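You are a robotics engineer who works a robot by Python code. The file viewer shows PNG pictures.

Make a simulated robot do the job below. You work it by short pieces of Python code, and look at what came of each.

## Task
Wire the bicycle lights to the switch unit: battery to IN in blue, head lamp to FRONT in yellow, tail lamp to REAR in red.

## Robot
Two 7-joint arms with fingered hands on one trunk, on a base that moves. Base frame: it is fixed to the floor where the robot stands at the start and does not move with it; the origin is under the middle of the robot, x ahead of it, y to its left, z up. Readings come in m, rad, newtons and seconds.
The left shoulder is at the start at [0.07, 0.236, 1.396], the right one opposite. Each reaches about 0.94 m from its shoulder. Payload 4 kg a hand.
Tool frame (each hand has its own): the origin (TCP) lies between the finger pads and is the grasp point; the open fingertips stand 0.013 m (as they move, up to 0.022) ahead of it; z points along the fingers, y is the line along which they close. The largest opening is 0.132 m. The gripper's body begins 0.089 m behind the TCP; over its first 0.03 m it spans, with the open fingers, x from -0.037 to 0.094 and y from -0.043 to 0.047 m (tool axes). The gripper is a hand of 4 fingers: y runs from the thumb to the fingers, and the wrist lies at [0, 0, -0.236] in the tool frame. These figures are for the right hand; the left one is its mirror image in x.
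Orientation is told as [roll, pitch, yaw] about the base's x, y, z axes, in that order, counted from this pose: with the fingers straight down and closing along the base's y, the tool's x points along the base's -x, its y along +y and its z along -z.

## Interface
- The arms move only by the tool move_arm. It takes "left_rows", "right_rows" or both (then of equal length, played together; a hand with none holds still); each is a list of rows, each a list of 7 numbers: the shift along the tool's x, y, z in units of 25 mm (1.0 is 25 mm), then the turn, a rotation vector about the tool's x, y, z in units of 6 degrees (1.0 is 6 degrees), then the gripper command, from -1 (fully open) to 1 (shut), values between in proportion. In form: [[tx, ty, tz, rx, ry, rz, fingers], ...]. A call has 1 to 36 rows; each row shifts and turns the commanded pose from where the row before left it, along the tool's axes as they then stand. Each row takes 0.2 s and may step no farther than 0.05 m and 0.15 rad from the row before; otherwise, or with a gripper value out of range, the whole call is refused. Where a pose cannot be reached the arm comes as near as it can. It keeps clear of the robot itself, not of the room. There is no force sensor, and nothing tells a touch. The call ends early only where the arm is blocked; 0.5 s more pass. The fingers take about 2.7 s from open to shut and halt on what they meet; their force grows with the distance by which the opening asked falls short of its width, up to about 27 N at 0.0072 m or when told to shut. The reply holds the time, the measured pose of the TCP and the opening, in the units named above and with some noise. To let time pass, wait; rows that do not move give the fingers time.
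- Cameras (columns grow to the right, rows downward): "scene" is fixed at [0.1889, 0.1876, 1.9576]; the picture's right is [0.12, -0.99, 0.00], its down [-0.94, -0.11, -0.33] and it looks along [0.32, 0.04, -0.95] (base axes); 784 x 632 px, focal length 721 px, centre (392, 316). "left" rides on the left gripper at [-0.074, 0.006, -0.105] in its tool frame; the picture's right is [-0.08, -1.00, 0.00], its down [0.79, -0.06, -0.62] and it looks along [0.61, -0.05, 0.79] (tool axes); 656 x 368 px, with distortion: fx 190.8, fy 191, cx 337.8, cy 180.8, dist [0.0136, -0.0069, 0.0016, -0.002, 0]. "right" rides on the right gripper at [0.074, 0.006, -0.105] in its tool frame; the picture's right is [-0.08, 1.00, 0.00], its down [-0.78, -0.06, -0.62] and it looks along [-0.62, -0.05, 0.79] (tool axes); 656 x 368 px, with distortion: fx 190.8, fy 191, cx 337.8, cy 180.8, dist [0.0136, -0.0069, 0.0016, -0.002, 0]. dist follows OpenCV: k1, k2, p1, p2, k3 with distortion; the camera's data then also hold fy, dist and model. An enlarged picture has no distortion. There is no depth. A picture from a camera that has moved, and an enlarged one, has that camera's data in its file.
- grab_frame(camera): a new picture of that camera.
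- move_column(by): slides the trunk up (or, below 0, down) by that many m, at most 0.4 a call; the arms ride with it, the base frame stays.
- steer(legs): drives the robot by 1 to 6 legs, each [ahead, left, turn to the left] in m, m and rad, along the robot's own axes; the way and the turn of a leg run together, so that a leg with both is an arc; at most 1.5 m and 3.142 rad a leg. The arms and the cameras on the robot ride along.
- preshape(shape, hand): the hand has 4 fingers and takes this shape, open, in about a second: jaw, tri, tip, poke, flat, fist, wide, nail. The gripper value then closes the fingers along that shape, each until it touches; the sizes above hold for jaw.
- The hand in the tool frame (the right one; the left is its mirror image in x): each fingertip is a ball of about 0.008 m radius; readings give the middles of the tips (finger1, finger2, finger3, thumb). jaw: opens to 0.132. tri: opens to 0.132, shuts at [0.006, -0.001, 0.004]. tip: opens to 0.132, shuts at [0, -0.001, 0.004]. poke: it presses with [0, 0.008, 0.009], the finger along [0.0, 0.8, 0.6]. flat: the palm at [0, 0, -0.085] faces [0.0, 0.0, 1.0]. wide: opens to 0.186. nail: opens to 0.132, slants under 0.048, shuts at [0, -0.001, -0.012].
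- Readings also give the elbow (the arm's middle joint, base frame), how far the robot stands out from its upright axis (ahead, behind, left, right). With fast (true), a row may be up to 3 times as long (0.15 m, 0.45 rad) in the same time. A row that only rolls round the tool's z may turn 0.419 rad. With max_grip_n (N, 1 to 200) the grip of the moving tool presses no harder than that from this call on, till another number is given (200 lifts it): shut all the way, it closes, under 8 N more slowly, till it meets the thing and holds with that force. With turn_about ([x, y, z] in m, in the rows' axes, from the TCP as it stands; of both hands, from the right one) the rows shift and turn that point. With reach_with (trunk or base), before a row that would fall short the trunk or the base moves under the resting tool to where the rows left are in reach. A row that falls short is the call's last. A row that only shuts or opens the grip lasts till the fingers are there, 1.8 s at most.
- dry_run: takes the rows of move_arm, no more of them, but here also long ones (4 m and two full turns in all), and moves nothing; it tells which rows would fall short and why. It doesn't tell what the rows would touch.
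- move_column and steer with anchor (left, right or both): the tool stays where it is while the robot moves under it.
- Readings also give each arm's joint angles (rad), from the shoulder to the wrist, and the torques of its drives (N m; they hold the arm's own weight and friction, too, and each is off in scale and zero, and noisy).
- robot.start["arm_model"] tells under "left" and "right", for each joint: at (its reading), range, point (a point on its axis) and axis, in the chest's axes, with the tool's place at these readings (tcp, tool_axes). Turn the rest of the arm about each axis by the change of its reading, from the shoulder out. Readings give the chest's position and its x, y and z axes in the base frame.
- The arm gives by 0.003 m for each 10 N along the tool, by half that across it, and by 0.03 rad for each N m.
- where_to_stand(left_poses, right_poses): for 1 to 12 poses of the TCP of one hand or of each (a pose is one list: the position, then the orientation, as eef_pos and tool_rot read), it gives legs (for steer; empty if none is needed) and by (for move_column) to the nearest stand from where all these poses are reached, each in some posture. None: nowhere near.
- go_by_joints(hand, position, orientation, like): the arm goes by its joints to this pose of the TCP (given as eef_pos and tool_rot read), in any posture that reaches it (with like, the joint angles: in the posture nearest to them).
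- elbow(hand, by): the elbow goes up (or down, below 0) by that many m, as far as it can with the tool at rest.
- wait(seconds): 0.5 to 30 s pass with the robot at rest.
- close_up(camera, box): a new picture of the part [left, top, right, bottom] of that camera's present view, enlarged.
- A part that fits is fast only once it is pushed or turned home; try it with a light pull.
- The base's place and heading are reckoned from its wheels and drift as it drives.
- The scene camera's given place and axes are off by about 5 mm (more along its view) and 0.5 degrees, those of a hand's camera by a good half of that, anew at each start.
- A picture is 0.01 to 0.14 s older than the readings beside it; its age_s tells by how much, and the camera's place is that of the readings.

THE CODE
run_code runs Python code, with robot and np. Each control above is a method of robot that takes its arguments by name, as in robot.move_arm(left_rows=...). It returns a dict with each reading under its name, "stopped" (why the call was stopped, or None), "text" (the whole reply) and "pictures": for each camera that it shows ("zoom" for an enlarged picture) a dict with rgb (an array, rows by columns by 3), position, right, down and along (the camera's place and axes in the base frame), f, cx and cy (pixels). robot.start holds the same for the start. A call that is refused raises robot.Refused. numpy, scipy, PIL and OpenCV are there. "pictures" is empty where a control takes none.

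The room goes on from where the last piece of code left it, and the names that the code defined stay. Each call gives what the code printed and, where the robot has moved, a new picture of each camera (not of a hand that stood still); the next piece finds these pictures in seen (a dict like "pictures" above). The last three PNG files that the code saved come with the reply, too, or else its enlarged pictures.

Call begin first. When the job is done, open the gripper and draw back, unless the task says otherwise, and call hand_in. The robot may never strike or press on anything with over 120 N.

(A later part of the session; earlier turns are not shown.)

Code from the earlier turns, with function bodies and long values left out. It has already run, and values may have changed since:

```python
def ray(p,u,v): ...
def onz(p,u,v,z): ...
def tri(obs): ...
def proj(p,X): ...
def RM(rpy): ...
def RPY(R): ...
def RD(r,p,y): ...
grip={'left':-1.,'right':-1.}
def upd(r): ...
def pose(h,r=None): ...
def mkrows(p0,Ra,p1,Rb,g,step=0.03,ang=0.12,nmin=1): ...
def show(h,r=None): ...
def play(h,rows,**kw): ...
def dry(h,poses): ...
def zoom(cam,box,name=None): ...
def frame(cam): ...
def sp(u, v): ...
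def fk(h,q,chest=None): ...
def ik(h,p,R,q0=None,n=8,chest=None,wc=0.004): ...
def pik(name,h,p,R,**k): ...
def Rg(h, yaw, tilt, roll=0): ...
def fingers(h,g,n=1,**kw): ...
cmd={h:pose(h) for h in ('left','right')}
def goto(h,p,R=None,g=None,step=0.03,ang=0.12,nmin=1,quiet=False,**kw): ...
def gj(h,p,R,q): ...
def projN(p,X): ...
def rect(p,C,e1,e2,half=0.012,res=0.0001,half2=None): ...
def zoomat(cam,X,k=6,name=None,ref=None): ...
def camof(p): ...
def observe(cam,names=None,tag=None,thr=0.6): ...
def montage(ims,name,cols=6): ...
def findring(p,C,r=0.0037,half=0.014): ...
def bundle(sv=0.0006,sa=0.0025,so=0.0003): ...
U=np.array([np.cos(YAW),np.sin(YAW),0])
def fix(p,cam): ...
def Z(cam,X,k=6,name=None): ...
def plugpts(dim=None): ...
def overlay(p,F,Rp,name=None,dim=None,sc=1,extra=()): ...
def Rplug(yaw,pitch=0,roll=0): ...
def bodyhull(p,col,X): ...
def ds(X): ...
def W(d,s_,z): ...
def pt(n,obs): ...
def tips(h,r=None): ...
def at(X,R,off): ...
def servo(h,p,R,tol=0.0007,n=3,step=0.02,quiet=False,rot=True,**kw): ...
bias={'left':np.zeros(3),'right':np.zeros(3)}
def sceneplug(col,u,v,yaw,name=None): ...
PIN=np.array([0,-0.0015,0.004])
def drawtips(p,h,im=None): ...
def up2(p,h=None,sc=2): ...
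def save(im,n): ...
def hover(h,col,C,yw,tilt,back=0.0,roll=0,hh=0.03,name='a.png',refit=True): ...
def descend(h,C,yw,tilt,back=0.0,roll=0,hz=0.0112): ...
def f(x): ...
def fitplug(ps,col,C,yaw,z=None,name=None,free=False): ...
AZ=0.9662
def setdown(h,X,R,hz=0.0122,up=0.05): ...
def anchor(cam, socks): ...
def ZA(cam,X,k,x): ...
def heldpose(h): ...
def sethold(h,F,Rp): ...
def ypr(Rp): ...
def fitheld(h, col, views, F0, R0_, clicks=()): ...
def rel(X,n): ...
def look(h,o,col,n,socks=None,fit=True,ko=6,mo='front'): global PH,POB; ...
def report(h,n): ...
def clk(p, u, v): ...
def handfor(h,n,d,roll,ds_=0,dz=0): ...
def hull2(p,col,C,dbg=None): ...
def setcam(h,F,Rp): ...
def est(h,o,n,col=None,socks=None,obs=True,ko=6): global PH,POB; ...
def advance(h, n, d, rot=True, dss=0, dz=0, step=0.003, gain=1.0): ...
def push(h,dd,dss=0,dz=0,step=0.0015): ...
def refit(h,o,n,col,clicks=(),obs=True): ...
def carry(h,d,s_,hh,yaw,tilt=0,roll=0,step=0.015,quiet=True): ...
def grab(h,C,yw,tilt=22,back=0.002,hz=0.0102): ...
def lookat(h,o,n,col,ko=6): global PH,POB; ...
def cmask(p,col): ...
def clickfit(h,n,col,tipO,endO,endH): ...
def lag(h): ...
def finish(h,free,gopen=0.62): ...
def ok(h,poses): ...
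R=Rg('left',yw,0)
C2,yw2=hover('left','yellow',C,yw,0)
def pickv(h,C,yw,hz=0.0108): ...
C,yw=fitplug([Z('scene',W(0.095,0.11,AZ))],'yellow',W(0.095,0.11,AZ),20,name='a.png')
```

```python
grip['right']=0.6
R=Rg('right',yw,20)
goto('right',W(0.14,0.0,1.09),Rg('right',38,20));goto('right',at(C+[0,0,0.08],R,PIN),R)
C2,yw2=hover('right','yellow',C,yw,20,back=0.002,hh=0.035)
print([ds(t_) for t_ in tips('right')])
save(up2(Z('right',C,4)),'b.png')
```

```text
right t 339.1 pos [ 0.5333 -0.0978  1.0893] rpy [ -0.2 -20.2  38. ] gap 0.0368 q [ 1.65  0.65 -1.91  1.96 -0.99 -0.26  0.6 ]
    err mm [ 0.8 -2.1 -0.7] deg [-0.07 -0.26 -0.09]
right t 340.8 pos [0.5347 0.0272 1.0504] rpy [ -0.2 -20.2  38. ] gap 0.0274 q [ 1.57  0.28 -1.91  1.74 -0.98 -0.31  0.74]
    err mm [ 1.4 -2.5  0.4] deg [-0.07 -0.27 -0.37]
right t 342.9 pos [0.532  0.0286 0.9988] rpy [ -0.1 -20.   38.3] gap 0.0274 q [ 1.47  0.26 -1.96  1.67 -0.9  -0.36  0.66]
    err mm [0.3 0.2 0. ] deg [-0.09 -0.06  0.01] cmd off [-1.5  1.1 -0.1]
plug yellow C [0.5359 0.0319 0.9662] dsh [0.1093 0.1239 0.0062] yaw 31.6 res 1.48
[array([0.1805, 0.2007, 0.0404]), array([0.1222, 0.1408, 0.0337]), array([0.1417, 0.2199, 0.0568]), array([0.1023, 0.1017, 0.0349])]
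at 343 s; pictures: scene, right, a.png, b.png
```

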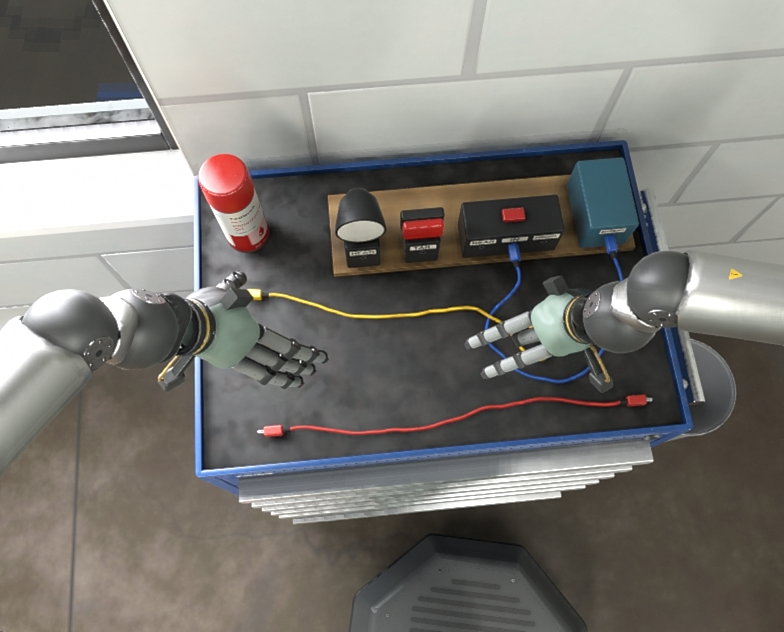

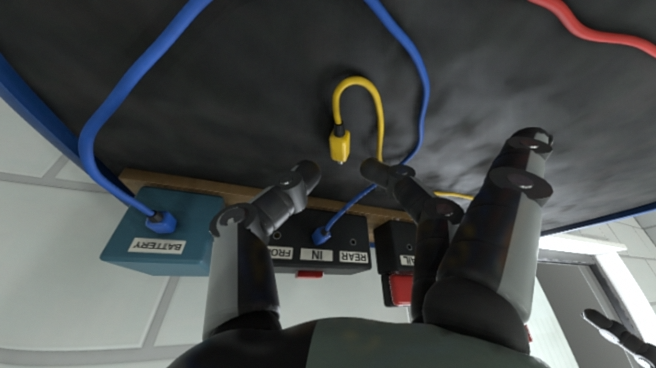

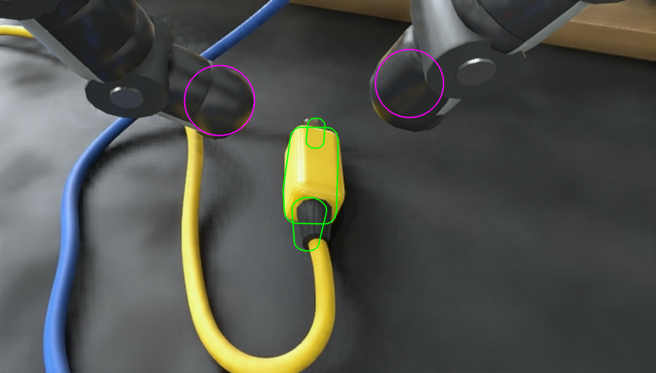

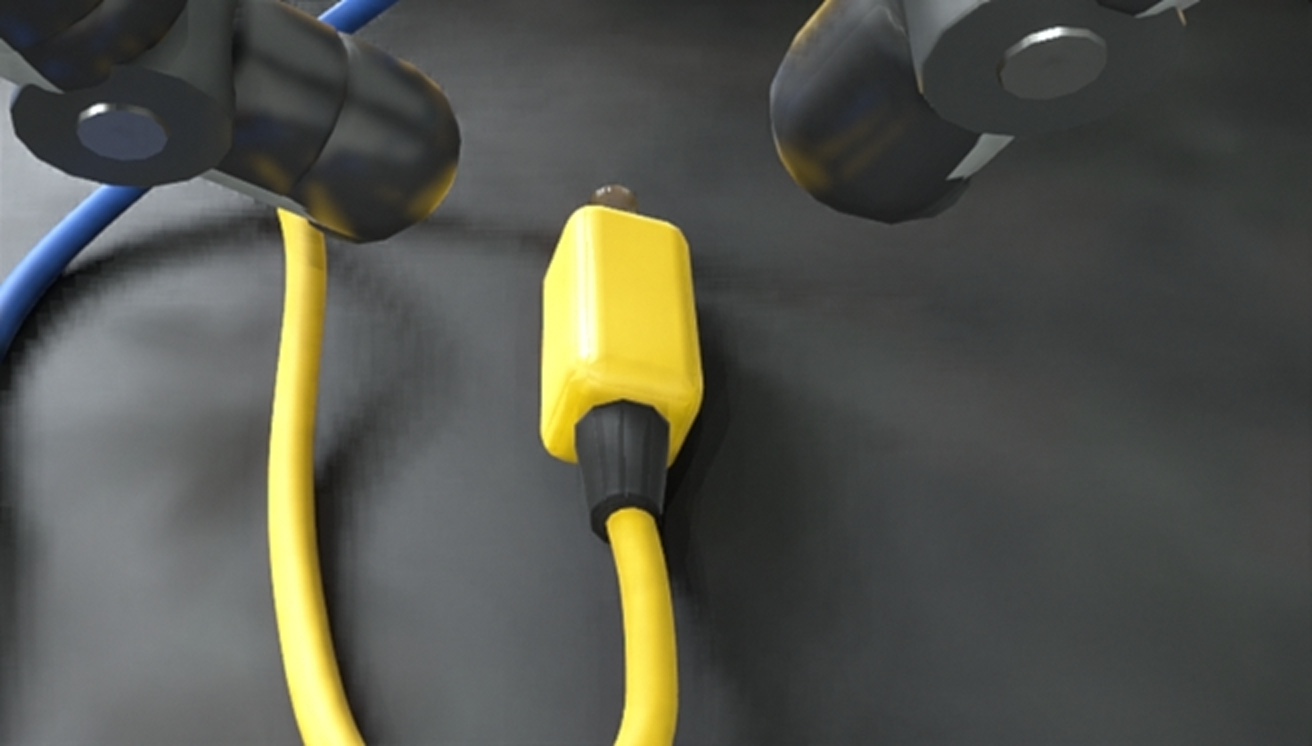

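```python
Cg=np.array([0.5352,0.0303,AZ]);yw=38.0
grab('right',Cg,yw,tilt=20,hz=0.0102)
save(up2(Z('right',pose('right')[0],5),None),'a.png')
```

```text
right t 346.3 pos [0.5316 0.0296 0.9753] rpy [ -0.3 -19.8  37.9] gap 0.0274 q [ 1.43  0.24 -1.97  1.62 -0.86 -0.38  0.64]
  pinch at [0.1122 0.1218 0.0115] want [0.1122 0.1216 0.0102] tips h [np.float64(0.0166), np.float64(0.0101), np.float64(0.0329), np.float64(0.0127)]
right t 347.6 pos [0.533  0.0302 0.9746] rpy [ -0.7 -20.1  37.8] gap 0.0107 q [ 1.43  0.24 -1.97  1.62 -0.87 -0.39  0.64]
  tips [[0.0228, 0.0993, -0.0102], [0.0002, 0.0123, 0.0058], [-0.0232, 0.1006, -0.0109], [0.0003, -0.0172, 0.0032]]
right t 350.1 pos [0.5311 0.0292 0.999 ] rpy [ -0.2 -19.9  37.9] gap 0.0099 q [ 1.47  0.25 -1.95  1.66 -0.9  -0.37  0.67]
  tips [[0.0228, 0.0849, 0.001], [0.0002, 0.0108, 0.005], [-0.0227, 0.0778, 0.0029], [0.0001, -0.0146, 0.0025]]
at 350 s; pictures: scene, right, a.png
```

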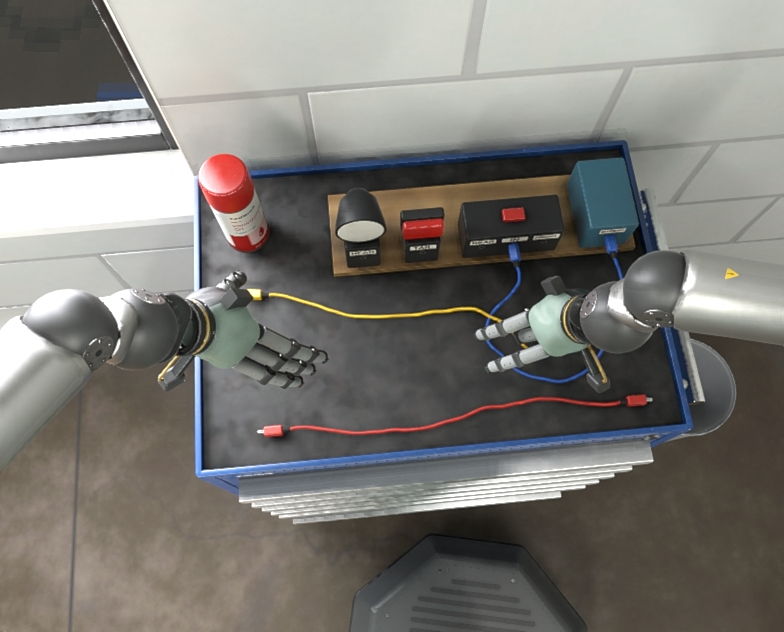

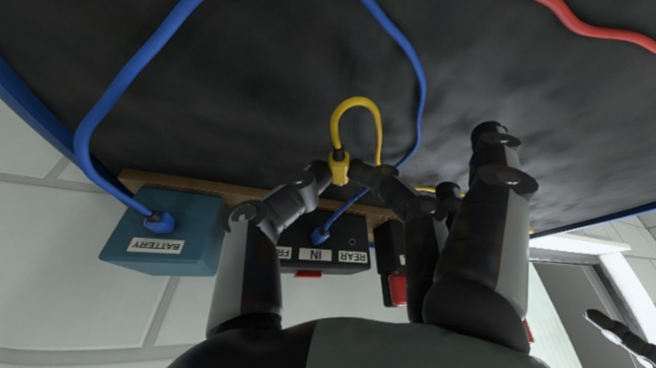

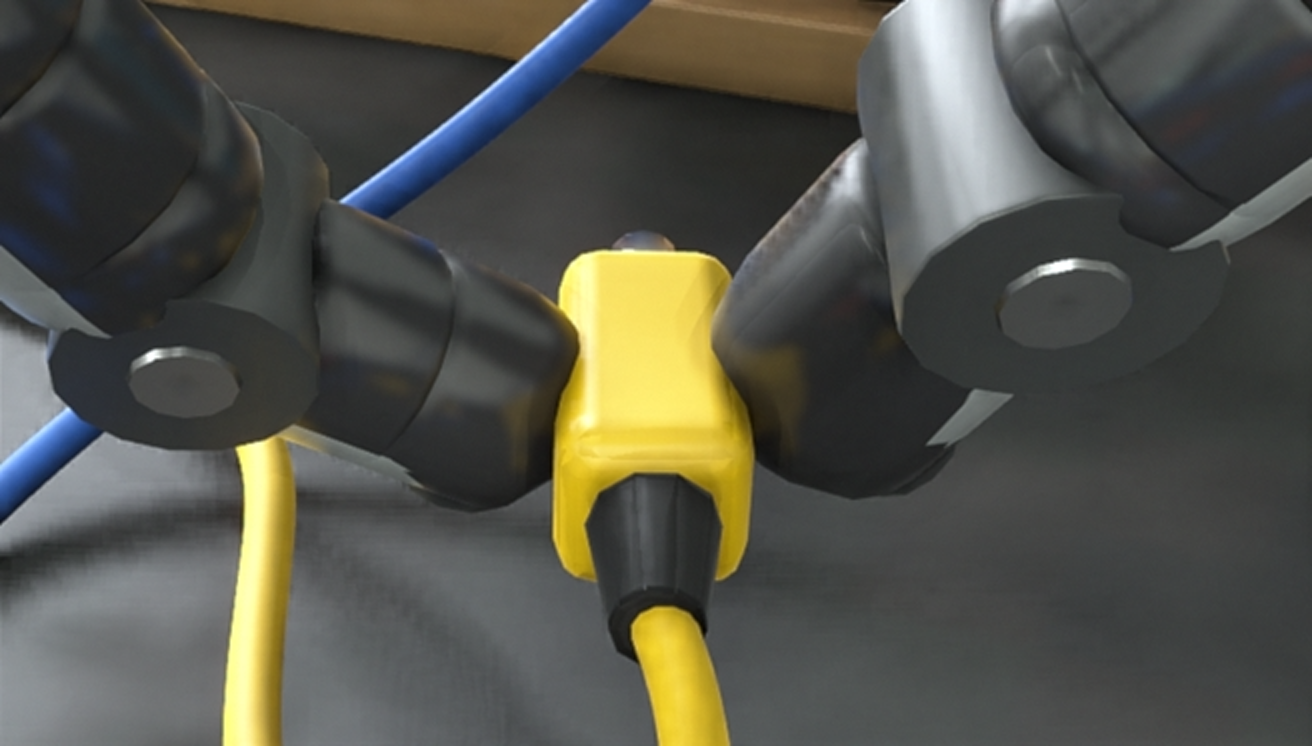

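```python
p,R=handfor('right','FRONT',0.05,28)
goto('right',cmd['right'][0]+[0,0,0.025],step=0.01,quiet=True)
goto('right',p-0.02*U+bias['right'],R,step=0.01,ang=0.08)
servo('right',p,R,step=0.008,n=1)
print([ds(t_) for t_ in tips('right')])
goto('left',W(0.105,0.35,1.035),Rg('left',-62,40))
print([ds(t_) for t_ in tips('left')])
F,Rp=lookat('right','left','FRONT','yellow')
```

```text
right t 353.3 pos [0.5646 0.0072 1.0166] rpy [ 29.  -17.5   2.8] gap 0.0099 q [ 1.32  0.55 -1.79  1.67 -0.64 -0.19  0.84]
    err mm [ 1.2  0.5 -0.6] deg [-0.18 -0.07  0.13]
right t 355.2 pos [0.5849 0.0113 1.0162] rpy [ 29.1 -17.5   2.8] gap 0.0099 q [ 1.33  0.52 -1.78  1.59 -0.65 -0.15  0.82]
    err mm [ 0.1  1.2 -1.1] deg [-0.13 -0.07  0.15] cmd off [-2.3  1.7  1. ]
[array([0.087 , 0.1676, 0.0822]), array([0.0644, 0.1051, 0.057 ]), array([0.0426, 0.161 , 0.097 ]), array([0.0652, 0.0815, 0.0473])]
left t 356.6 pos [0.494  0.2485 1.0339] rpy [ -0.2  40.1 117.9] gap 0.132 q [ 1.61  1.27 -2.21  1.96 -0.37  0.11 -0.49]
    err mm [ 2.2 -5.2 -1.1] deg [-0.01 -0.21  0.  ]
[array([0.1795, 0.338 , 0.0554]), array([0.1739, 0.3208, 0.0694]), array([0.1693, 0.3048, 0.0847]), array([0.03  , 0.3629, 0.0713])]
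  anchor right [('FRONT', 0.97), ('REAR', 0.97), ('HEAD', 0.95)] [ 0.5  1.  -0.1 -0.9 -0.8 -0.9]
  anchor left [('REAR', 0.92), ('TAIL', 0.97), ('HEAD', 0.97)] [ 0.2  0.   0.5 -0.2 -1.7 -0.3]
  fit: moved [-2.7 -1.9  1.3] ypr [12.1 -4.3 29.9] res 0.25
  face d,s,z [52.3 -0.5  0. ] tip [43.3 -0.5 -0.7] ypr [12.1 -4.3 29.9]
at 357 s; pictures: scene, right, left, a.png, b.png
```

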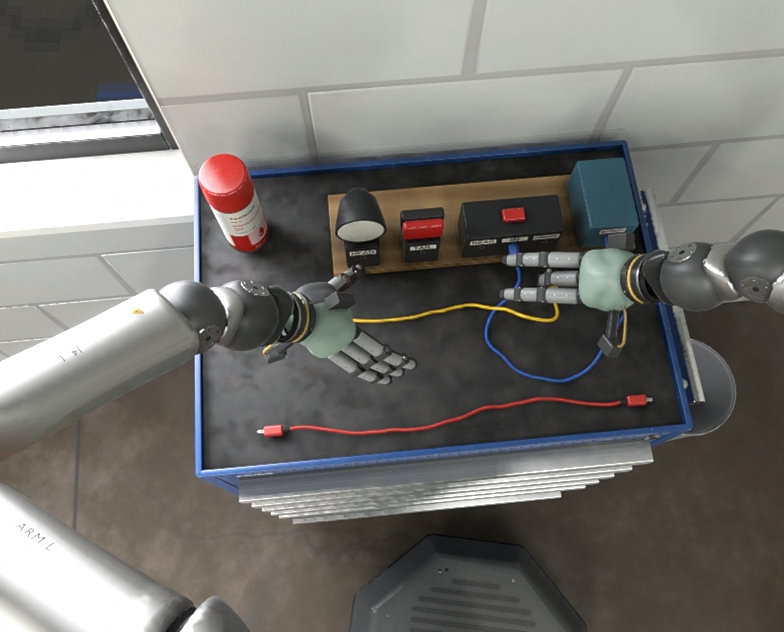

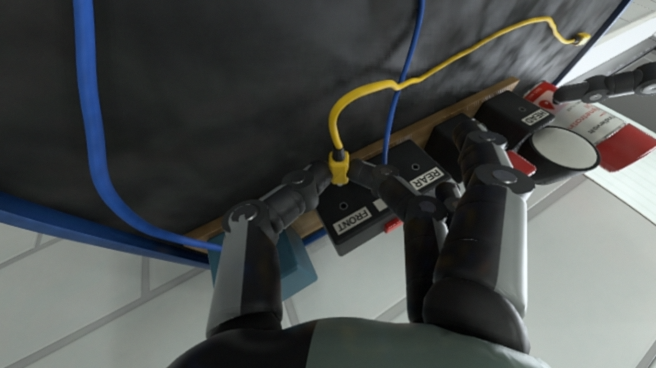

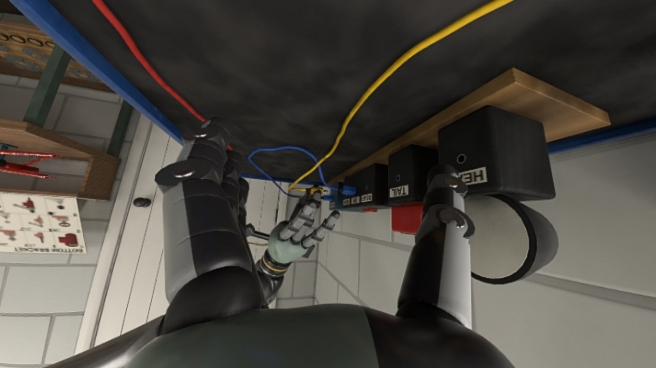

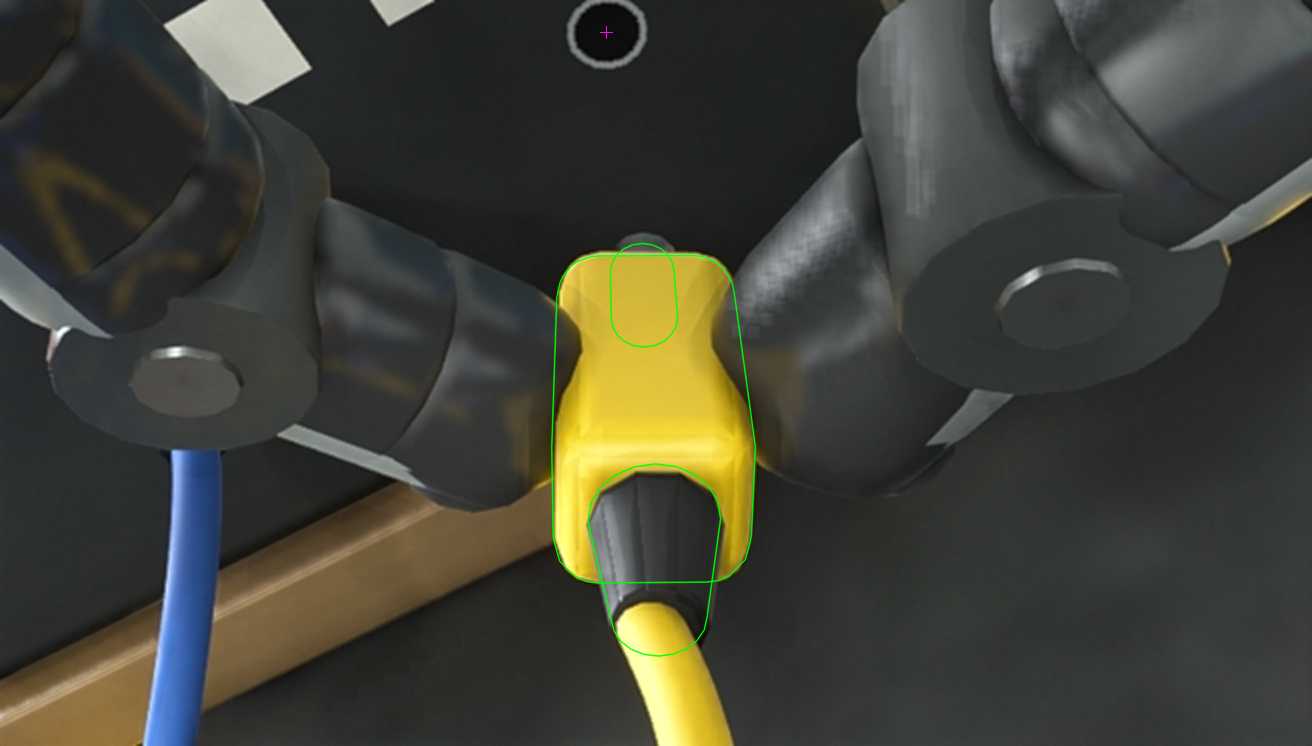

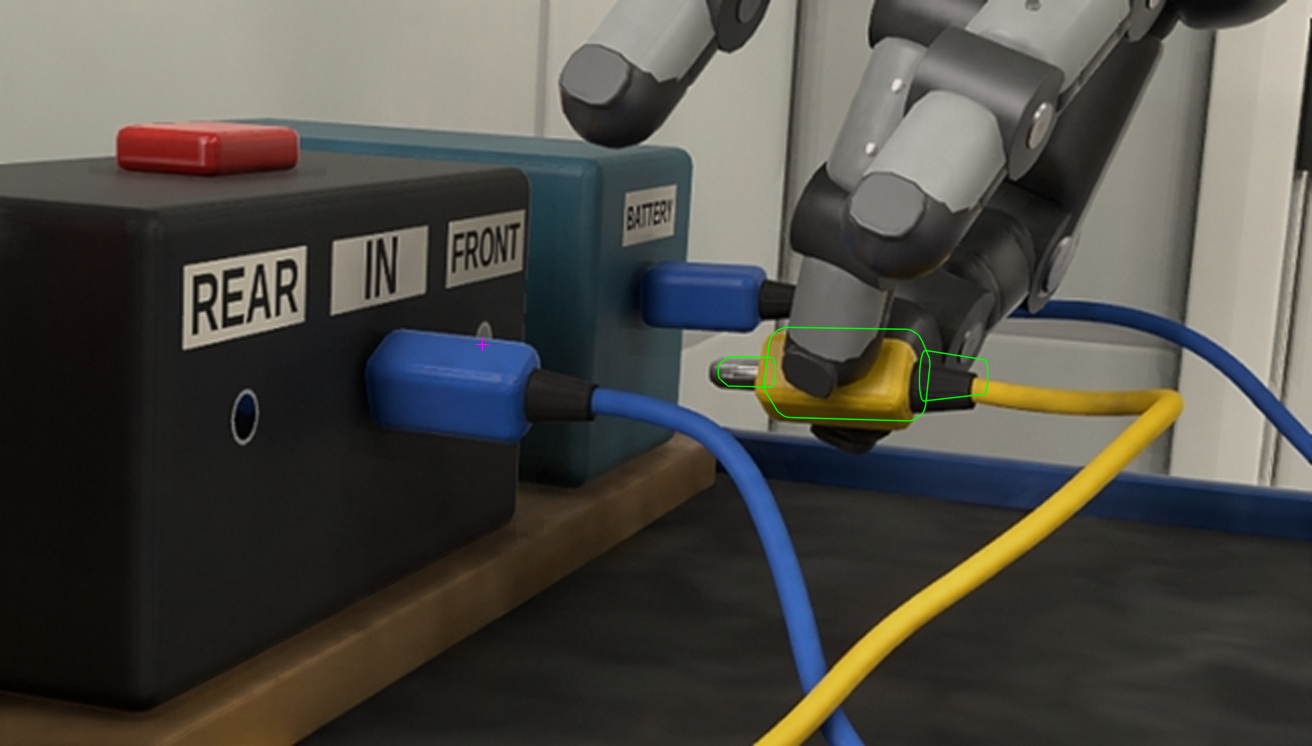

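```python
F,Rp=clickfit('right','FRONT','yellow',(712,372),(975,390),(660,628))
advance('right','FRONT',0.030)
est('right','left','FRONT',obs=False)
advance('right','FRONT',0.020,rot=False)
est('right','left','FRONT',obs=False)
advance('right','FRONT',0.013,rot=False,gain=0.7)
F,Rp=est('right','left','FRONT');lag('right')
print([ds(t_) for t_ in tips('right')])
```

```text
fit: moved [ 1.4  0.5 -0.6] ypr [11.  -2.1 30.4] res 0.29
  fit: moved [ 0.  0. -0.] ypr [11.  -2.1 30.5] res 0.27
  face d,s,z [50.8 -0.3 -0.6] tip [41.8 -0.5 -0.9] ypr [11.  -2.1 30.5]
right t 358.3 pos [0.6049 0.014  1.0162] rpy [ 29.3 -19.5   3.6] gap 0.0099 q [ 1.35  0.49 -1.79  1.54 -0.63 -0.12  0.79]
  anchor right [('FRONT', 0.96), ('REAR', 0.91), ('HEAD', 0.96)] [-0.2  0.4  0.5  1.  -1.  -0.2]
  face d,s,z [30.3 -0.2  0.1] tip [21.3 -0.3  0.1] ypr [12.1  0.  30.5]
right t 359.5 pos [0.6149 0.0174 1.0176] rpy [ 29.4 -19.6   3.6] gap 0.0099 q [ 1.35  0.47 -1.78  1.5  -0.63 -0.1   0.78]
  anchor right [('FRONT', 0.83), ('REAR', 0.93), ('TAIL', 0.96), ('HEAD', 0.96)] [-0.1  1.7 -0.2  0.3  0.2 -0.6]
  face d,s,z [20.2  0.7  0.9] tip [11.2  0.6  0.9] ypr [12.1 -0.  30.4]
right t 360.3 pos [0.6219 0.02   1.0161] rpy [ 29.3 -19.5   3.6] gap 0.0099 q [ 1.35  0.46 -1.78  1.47 -0.63 -0.09  0.77]
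  anchor right [('REAR', 0.94), ('TAIL', 0.96), ('HEAD', 0.96)] [ 0.   0.6  0.4  0.7 -1.1 -0.9]
  anchor left [('REAR', 0.92), ('TAIL', 0.97), ('HEAD', 0.97)] [ 0.1  0.4  0.7 -0.8 -2.3 -0.7]
  face d,s,z [13.3  1.  -0.4] tip [ 4.3  0.9 -0.4] ypr [12.1  0.1 30.4]
  lag u,s,z [ 2.3 -0.2 -1.5] tq [22.49, -0.02, 8.88, 0.58, 1.26, 0.06, -0.14]
[array([0.051 , 0.1679, 0.0811]), array([0.0266, 0.1057, 0.0569]), array([0.0071, 0.162 , 0.0976]), array([0.0267, 0.0821, 0.0473])]
at 360 s; pictures: scene, right, a.png, b.png
```

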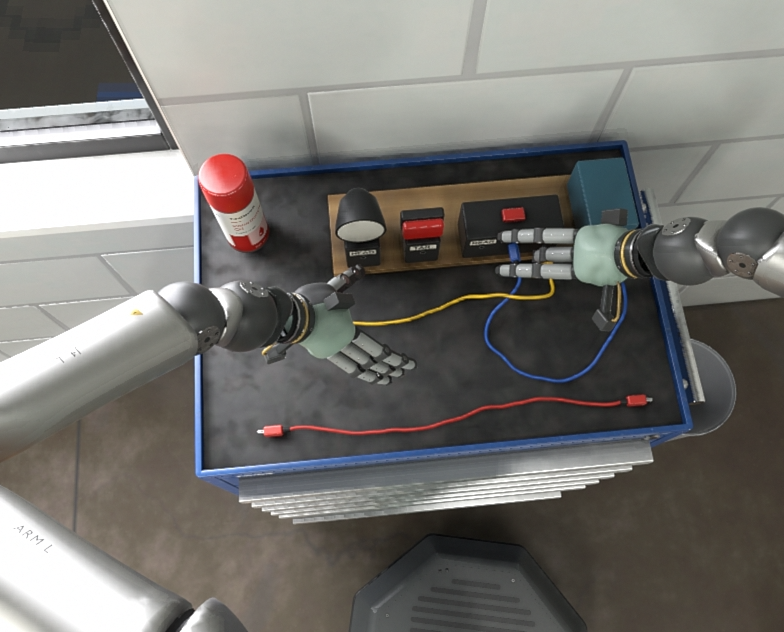

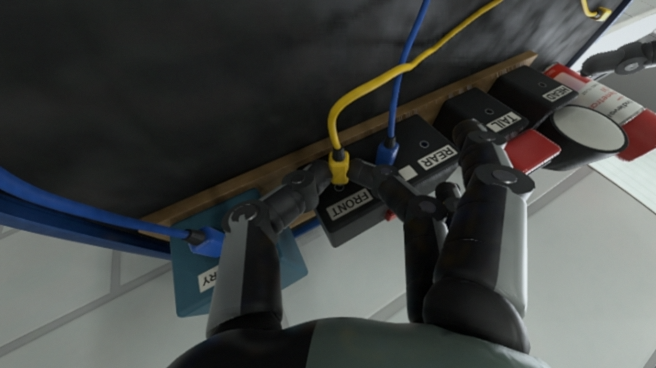

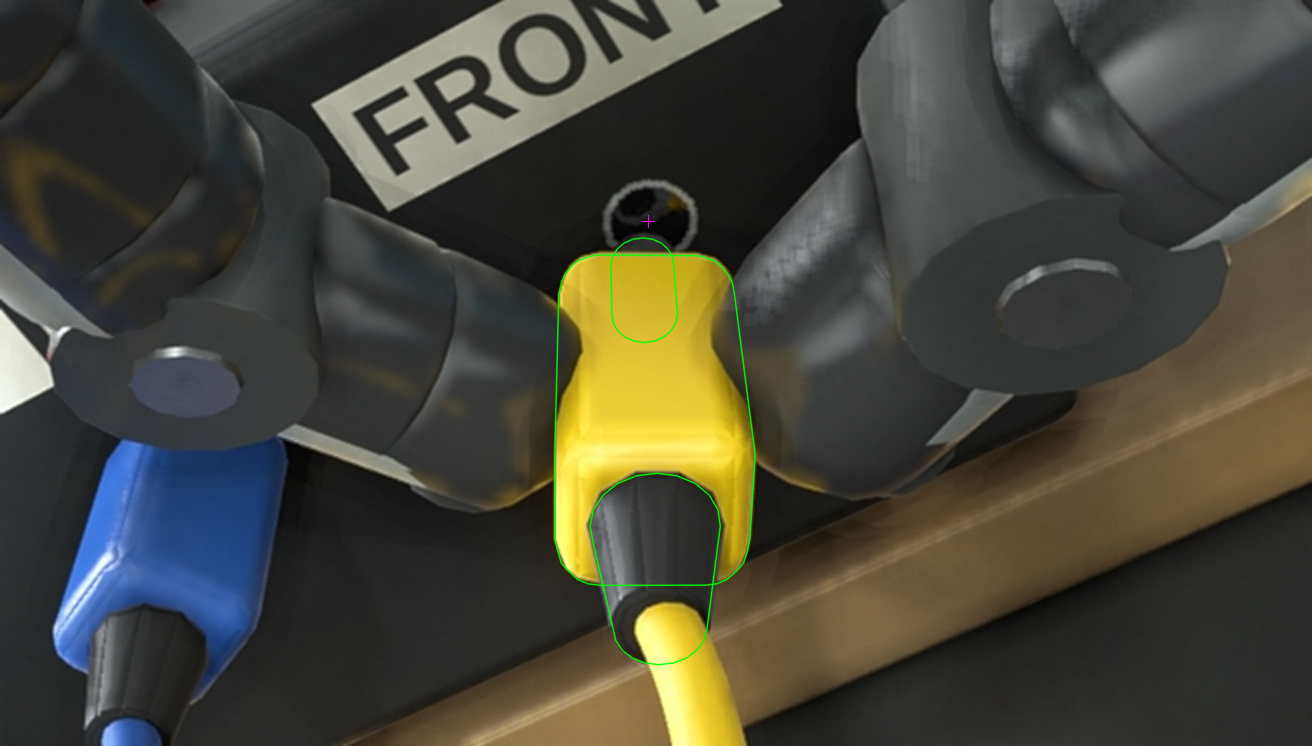

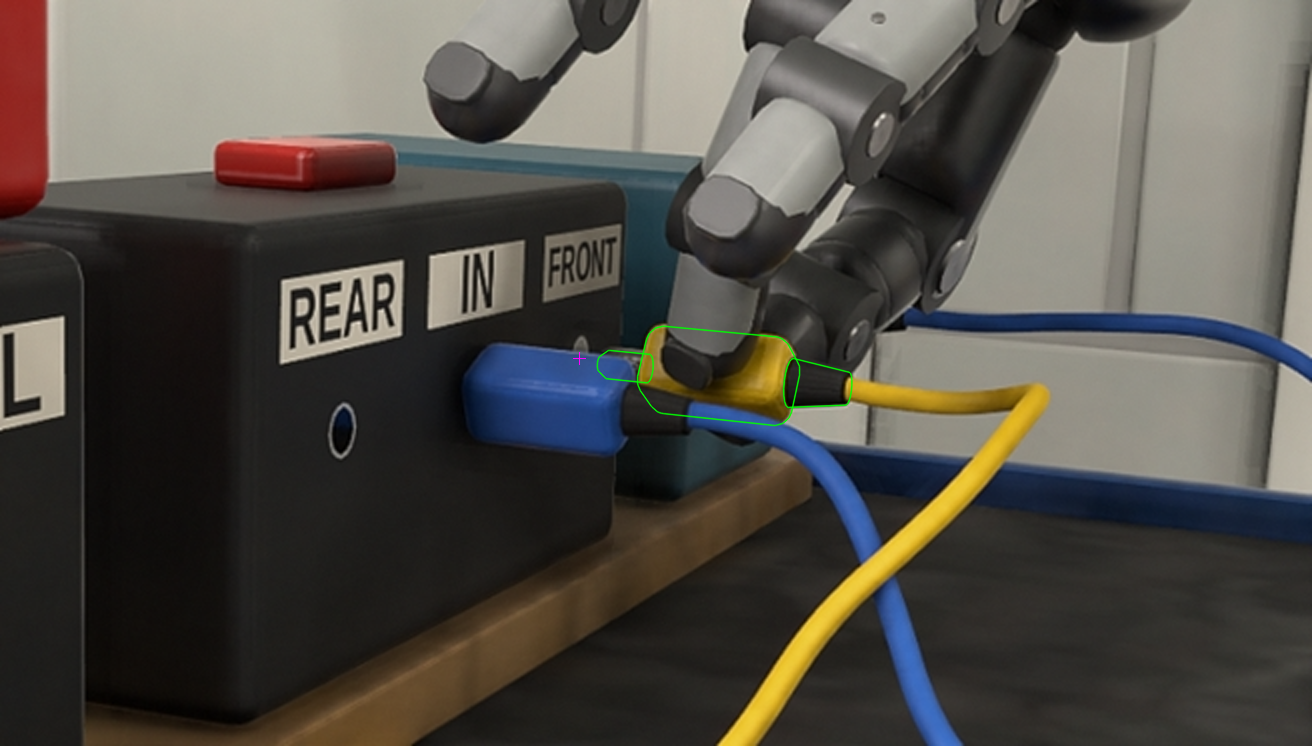

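```python
push('right',0.003,-0.0011,0.0002)
F,Rp=est('right','left','FRONT')
```

```text
right t 361.3 pos [0.6257 0.0191 1.0168] rpy [ 29.3 -19.6   3.5] gap 0.0099 q [ 1.35  0.45 -1.78  1.45 -0.63 -0.08  0.76]
  lag u,s,z [ 2.8 -0.8 -1. ] tq [22.82, -0.87, 8.9, 0.74, 1.25, 0.08, -0.15] tips [[0.0002, 0.0108, 0.005], [0.0001, -0.0146, 0.0025]]
  anchor right [('REAR', 0.92), ('TAIL', 0.96), ('HEAD', 0.95)] [-0.3  0.7  0.4  0.1 -0.9  1.2]
  anchor left [('REAR', 0.92), ('TAIL', 0.96), ('HEAD', 0.97)] [ 0.1  0.3  0.7 -1.2 -2.3 -0.6]
  face d,s,z [ 9.4 -0.5 -0.8] tip [ 0.4 -0.5 -0.8] ypr [12.  -0.1 30.4]
at 361 s; pictures: scene, right, a.png, b.png
```

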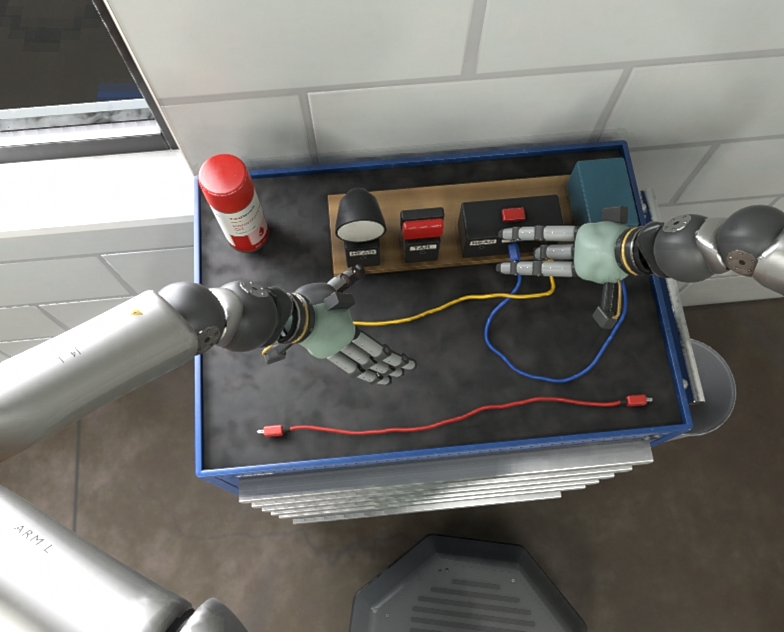

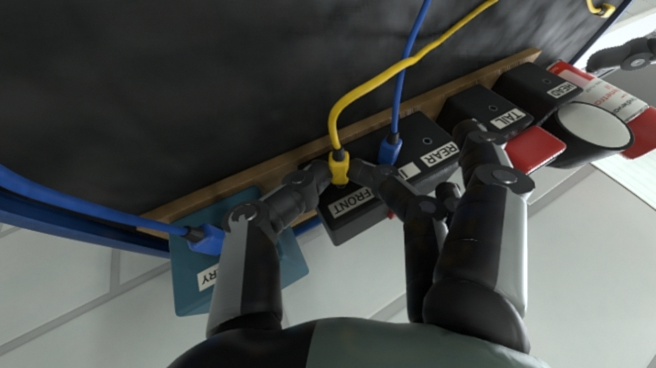

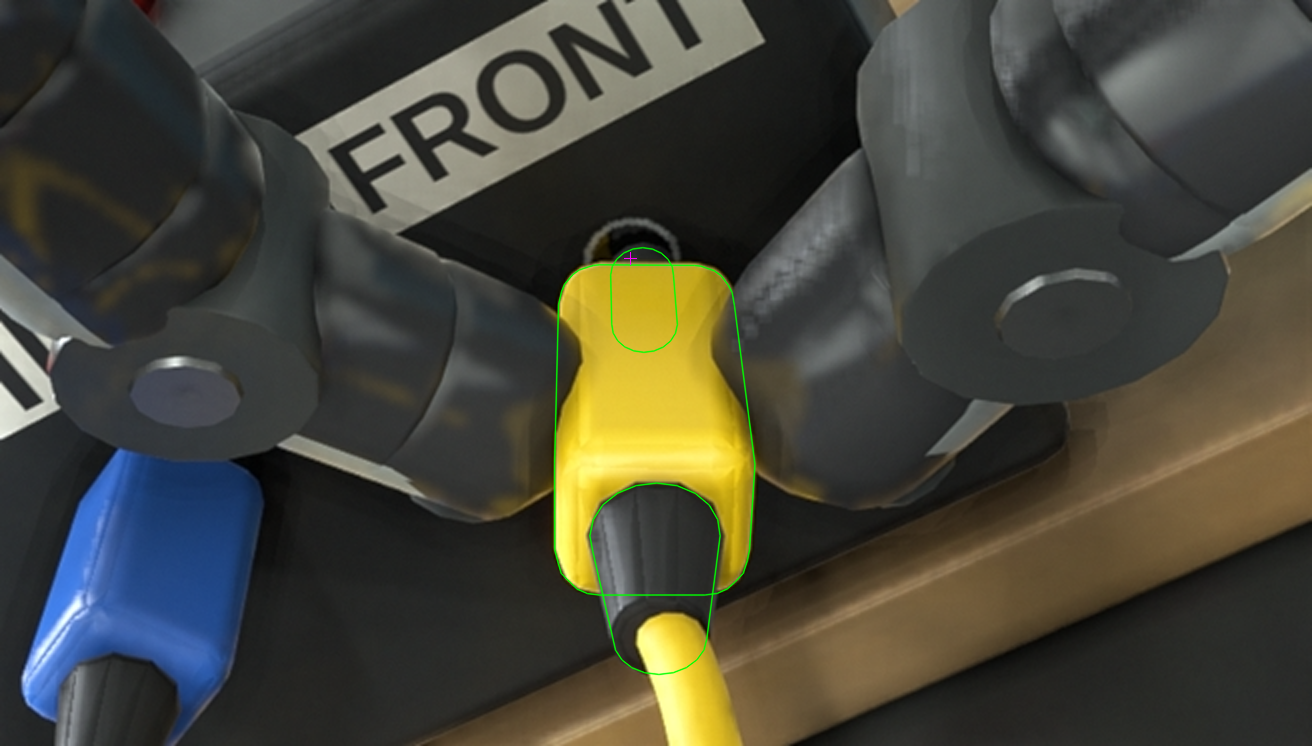

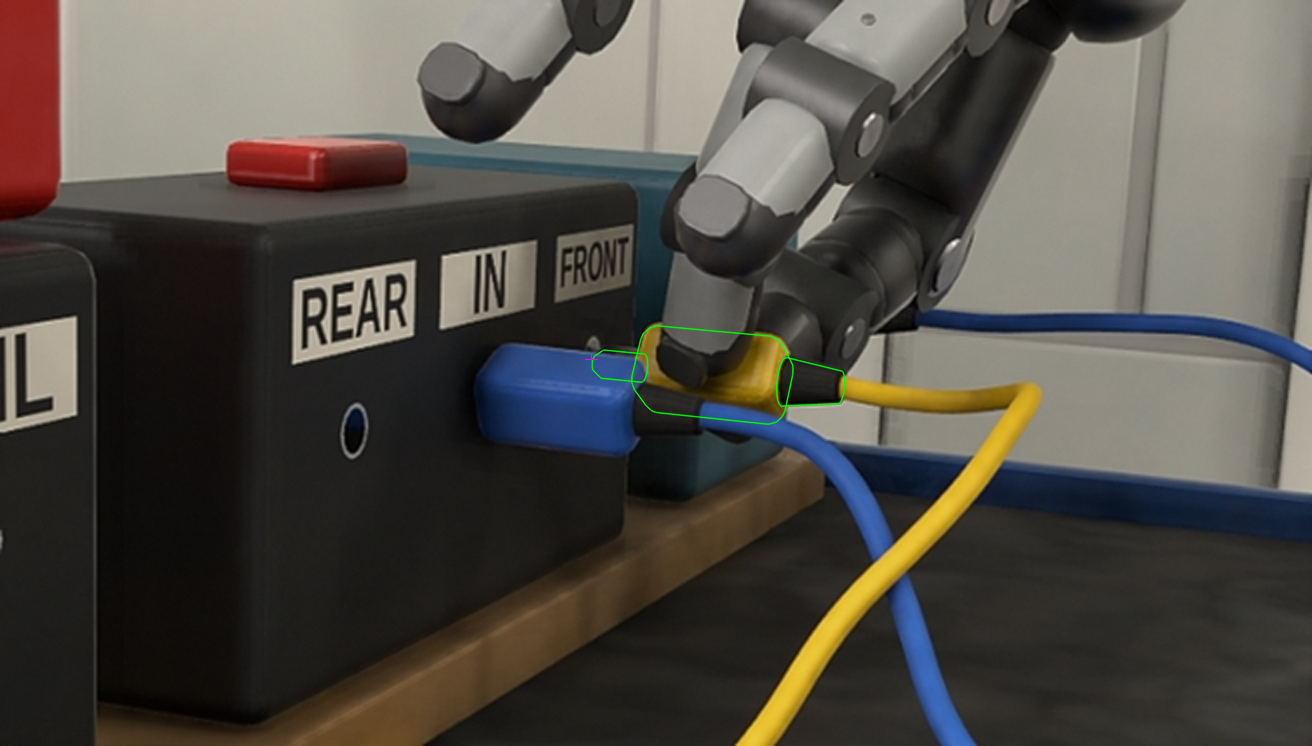

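```python
push('right',0.004,0.0003,0.0006)
est('right','left','FRONT',obs=False)
push('right',0.004)
F,Rp=est('right','left','FRONT')
```

```text
right t 362.4 pos [0.6284 0.0193 1.0159] rpy [ 29.5 -19.5   3.6] gap 0.0089 q [ 1.35  0.44 -1.78  1.44 -0.64 -0.07  0.76]
  lag u,s,z [ 1.5 -1.5 -2.5] tq [24.19, -0.53, 10.4, -0.48, 1.92, -0.3, -0.07] tips [[-0.0002, 0.0085, 0.0038], [0.0001, -0.0146, 0.0025]]
  anchor right [('REAR', 0.92), ('TAIL', 0.96), ('HEAD', 0.96)] [-0.1  0.6  0.6 -0.1 -1.5  0.9]
  face d,s,z [ 5.9  0.3 -0.5] tip [-3.1  0.2 -0.5] ypr [12.2 -0.  30.5]
right t 363.3 pos [0.6314 0.0207 1.0169] rpy [ 29.5 -19.4   3.8] gap 0.0095 q [ 1.35  0.44 -1.78  1.42 -0.64 -0.06  0.76]
  lag u,s,z [ 0.7 -0.7 -1.5] tq [25.16, -0.37, 10.13, -2.04, 2.49, -0.78, -0.1] tips [[-0.0002, 0.0085, 0.0038], [0.0004, -0.0132, 0.0016]]
  anchor right [('REAR', 0.92), ('TAIL', 0.95), ('HEAD', 0.95)] [-0.4  0.6  0.4  0.2 -0.7  1.4]
  anchor left [('REAR', 0.92), ('TAIL', 0.97), ('HEAD', 0.97)] [ 0.1  0.2  0.5  0.4 -1.4  0.2]
  face d,s,z [ 3.7  0.2 -0.7] tip [-5.3  0.2 -0.8] ypr [12.3 -0.2 30.5]
at 363 s; pictures: scene, right, a.png, b.png
```

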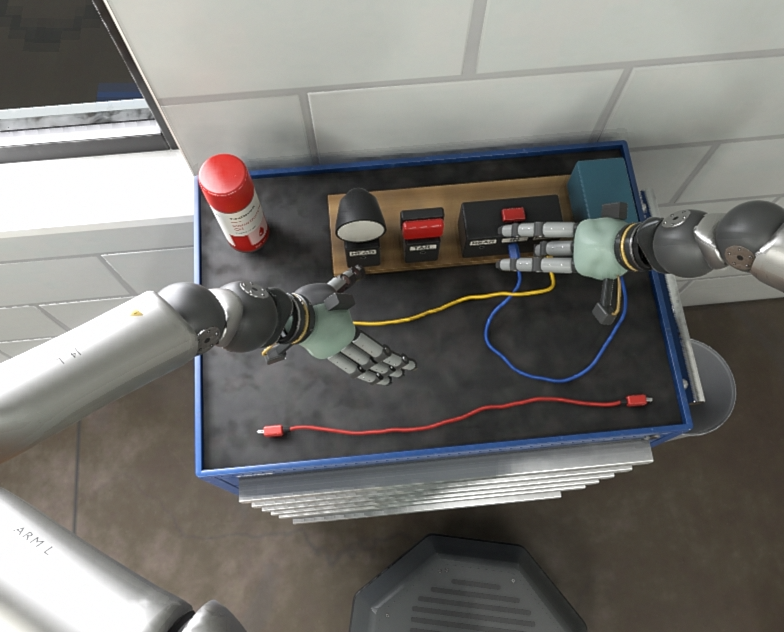

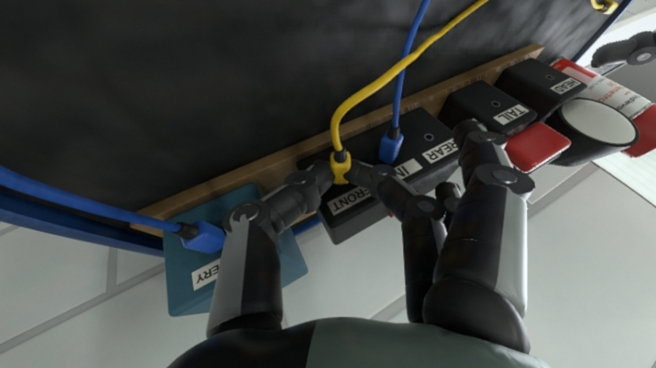

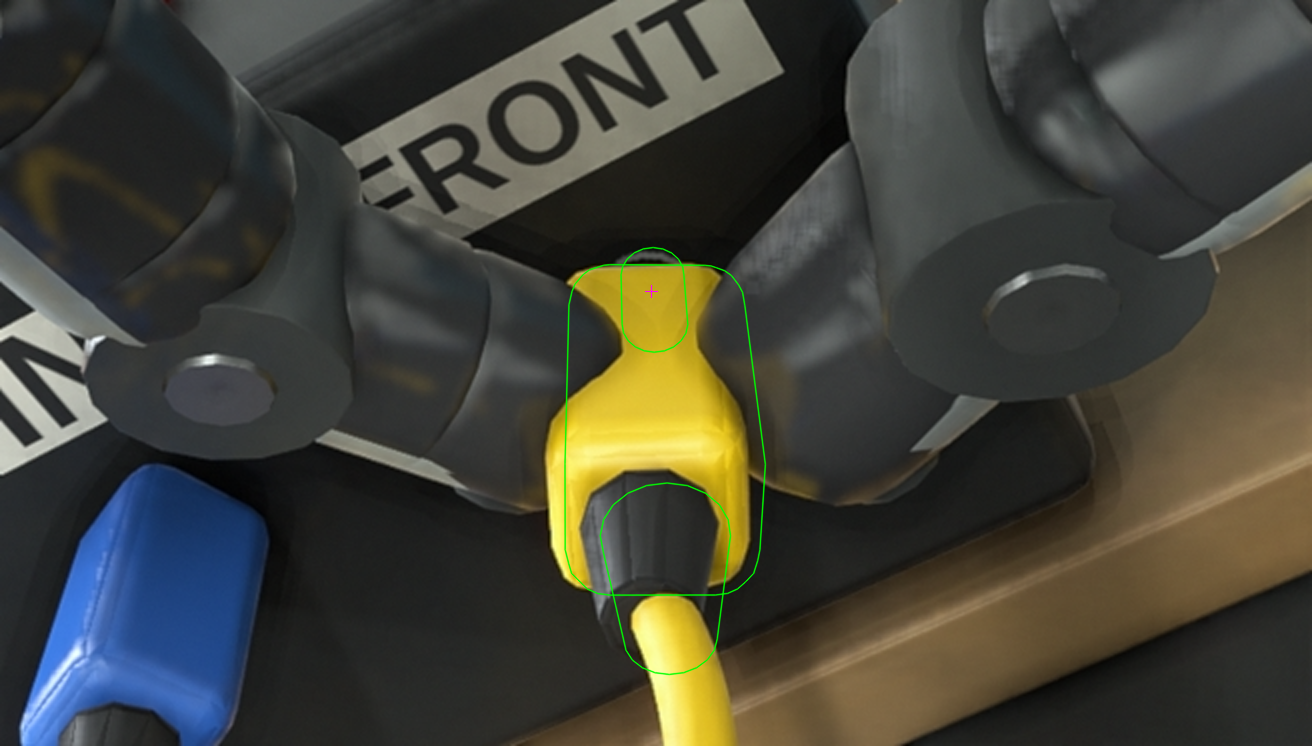

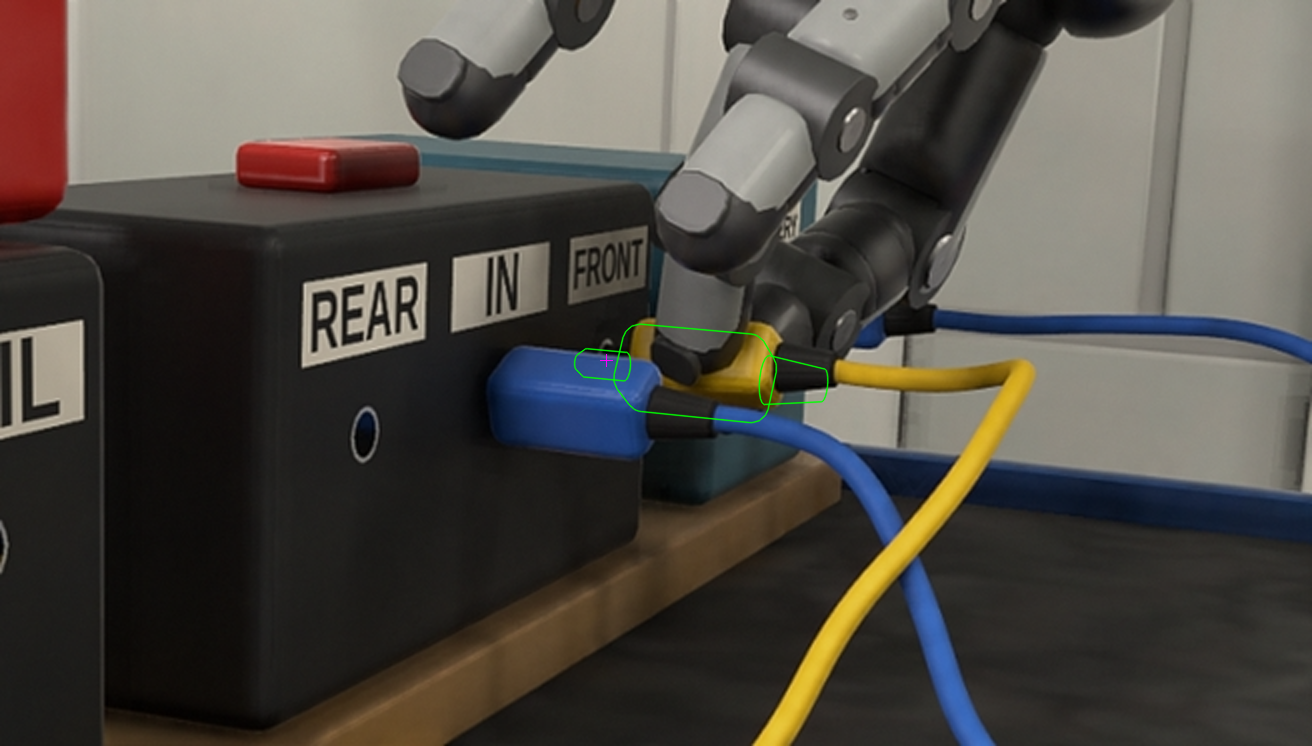

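```python
push('right',0.003,-0.0003,-0.0009)
push('right',0.003)
F,Rp=est('right','left','FRONT')
```

```text
right t 364.0 pos [0.6329 0.0205 1.0161] rpy [ 29.5 -19.4   3.9] gap 0.0097 q [ 1.35  0.43 -1.78  1.41 -0.64 -0.05  0.75]
  lag u,s,z [-0.9 -0.9 -1.4] tq [25.12, -0.01, 10.98, -1.78, 3.01, -1.16, -0.12] tips [[-0.0002, 0.0085, 0.0038], [0.0004, -0.0132, 0.0016]]
right t 365.0 pos [0.6345 0.0216 1.0158] rpy [ 29.5 -19.3   3.9] gap 0.0097 q [ 1.35  0.42 -1.78  1.39 -0.64 -0.04  0.75]
  lag u,s,z [-2.1 -0.2 -1.7] tq [26.45, -0.5, 11.23, -2.5, 3.22, -1.18, -0.15] tips [[-0.0002, 0.0085, 0.0038], [0.0004, -0.0132, 0.0016]]
  anchor right [('REAR', 0.92), ('TAIL', 0.96), ('HEAD', 0.95)] [-0.4  0.1  0.2  1.4  0.4  2. ]
  anchor left [('REAR', 0.92), ('TAIL', 0.97), ('HEAD', 0.97)] [ 0.   0.1  0.5 -0.4 -1.5 -0.7]
  face d,s,z [-0.1  0.7 -1.4] tip [-9.1  0.7 -1.5] ypr [12.5 -0.3 30.5]
at 365 s; pictures: scene, right, a.png, b.png
```

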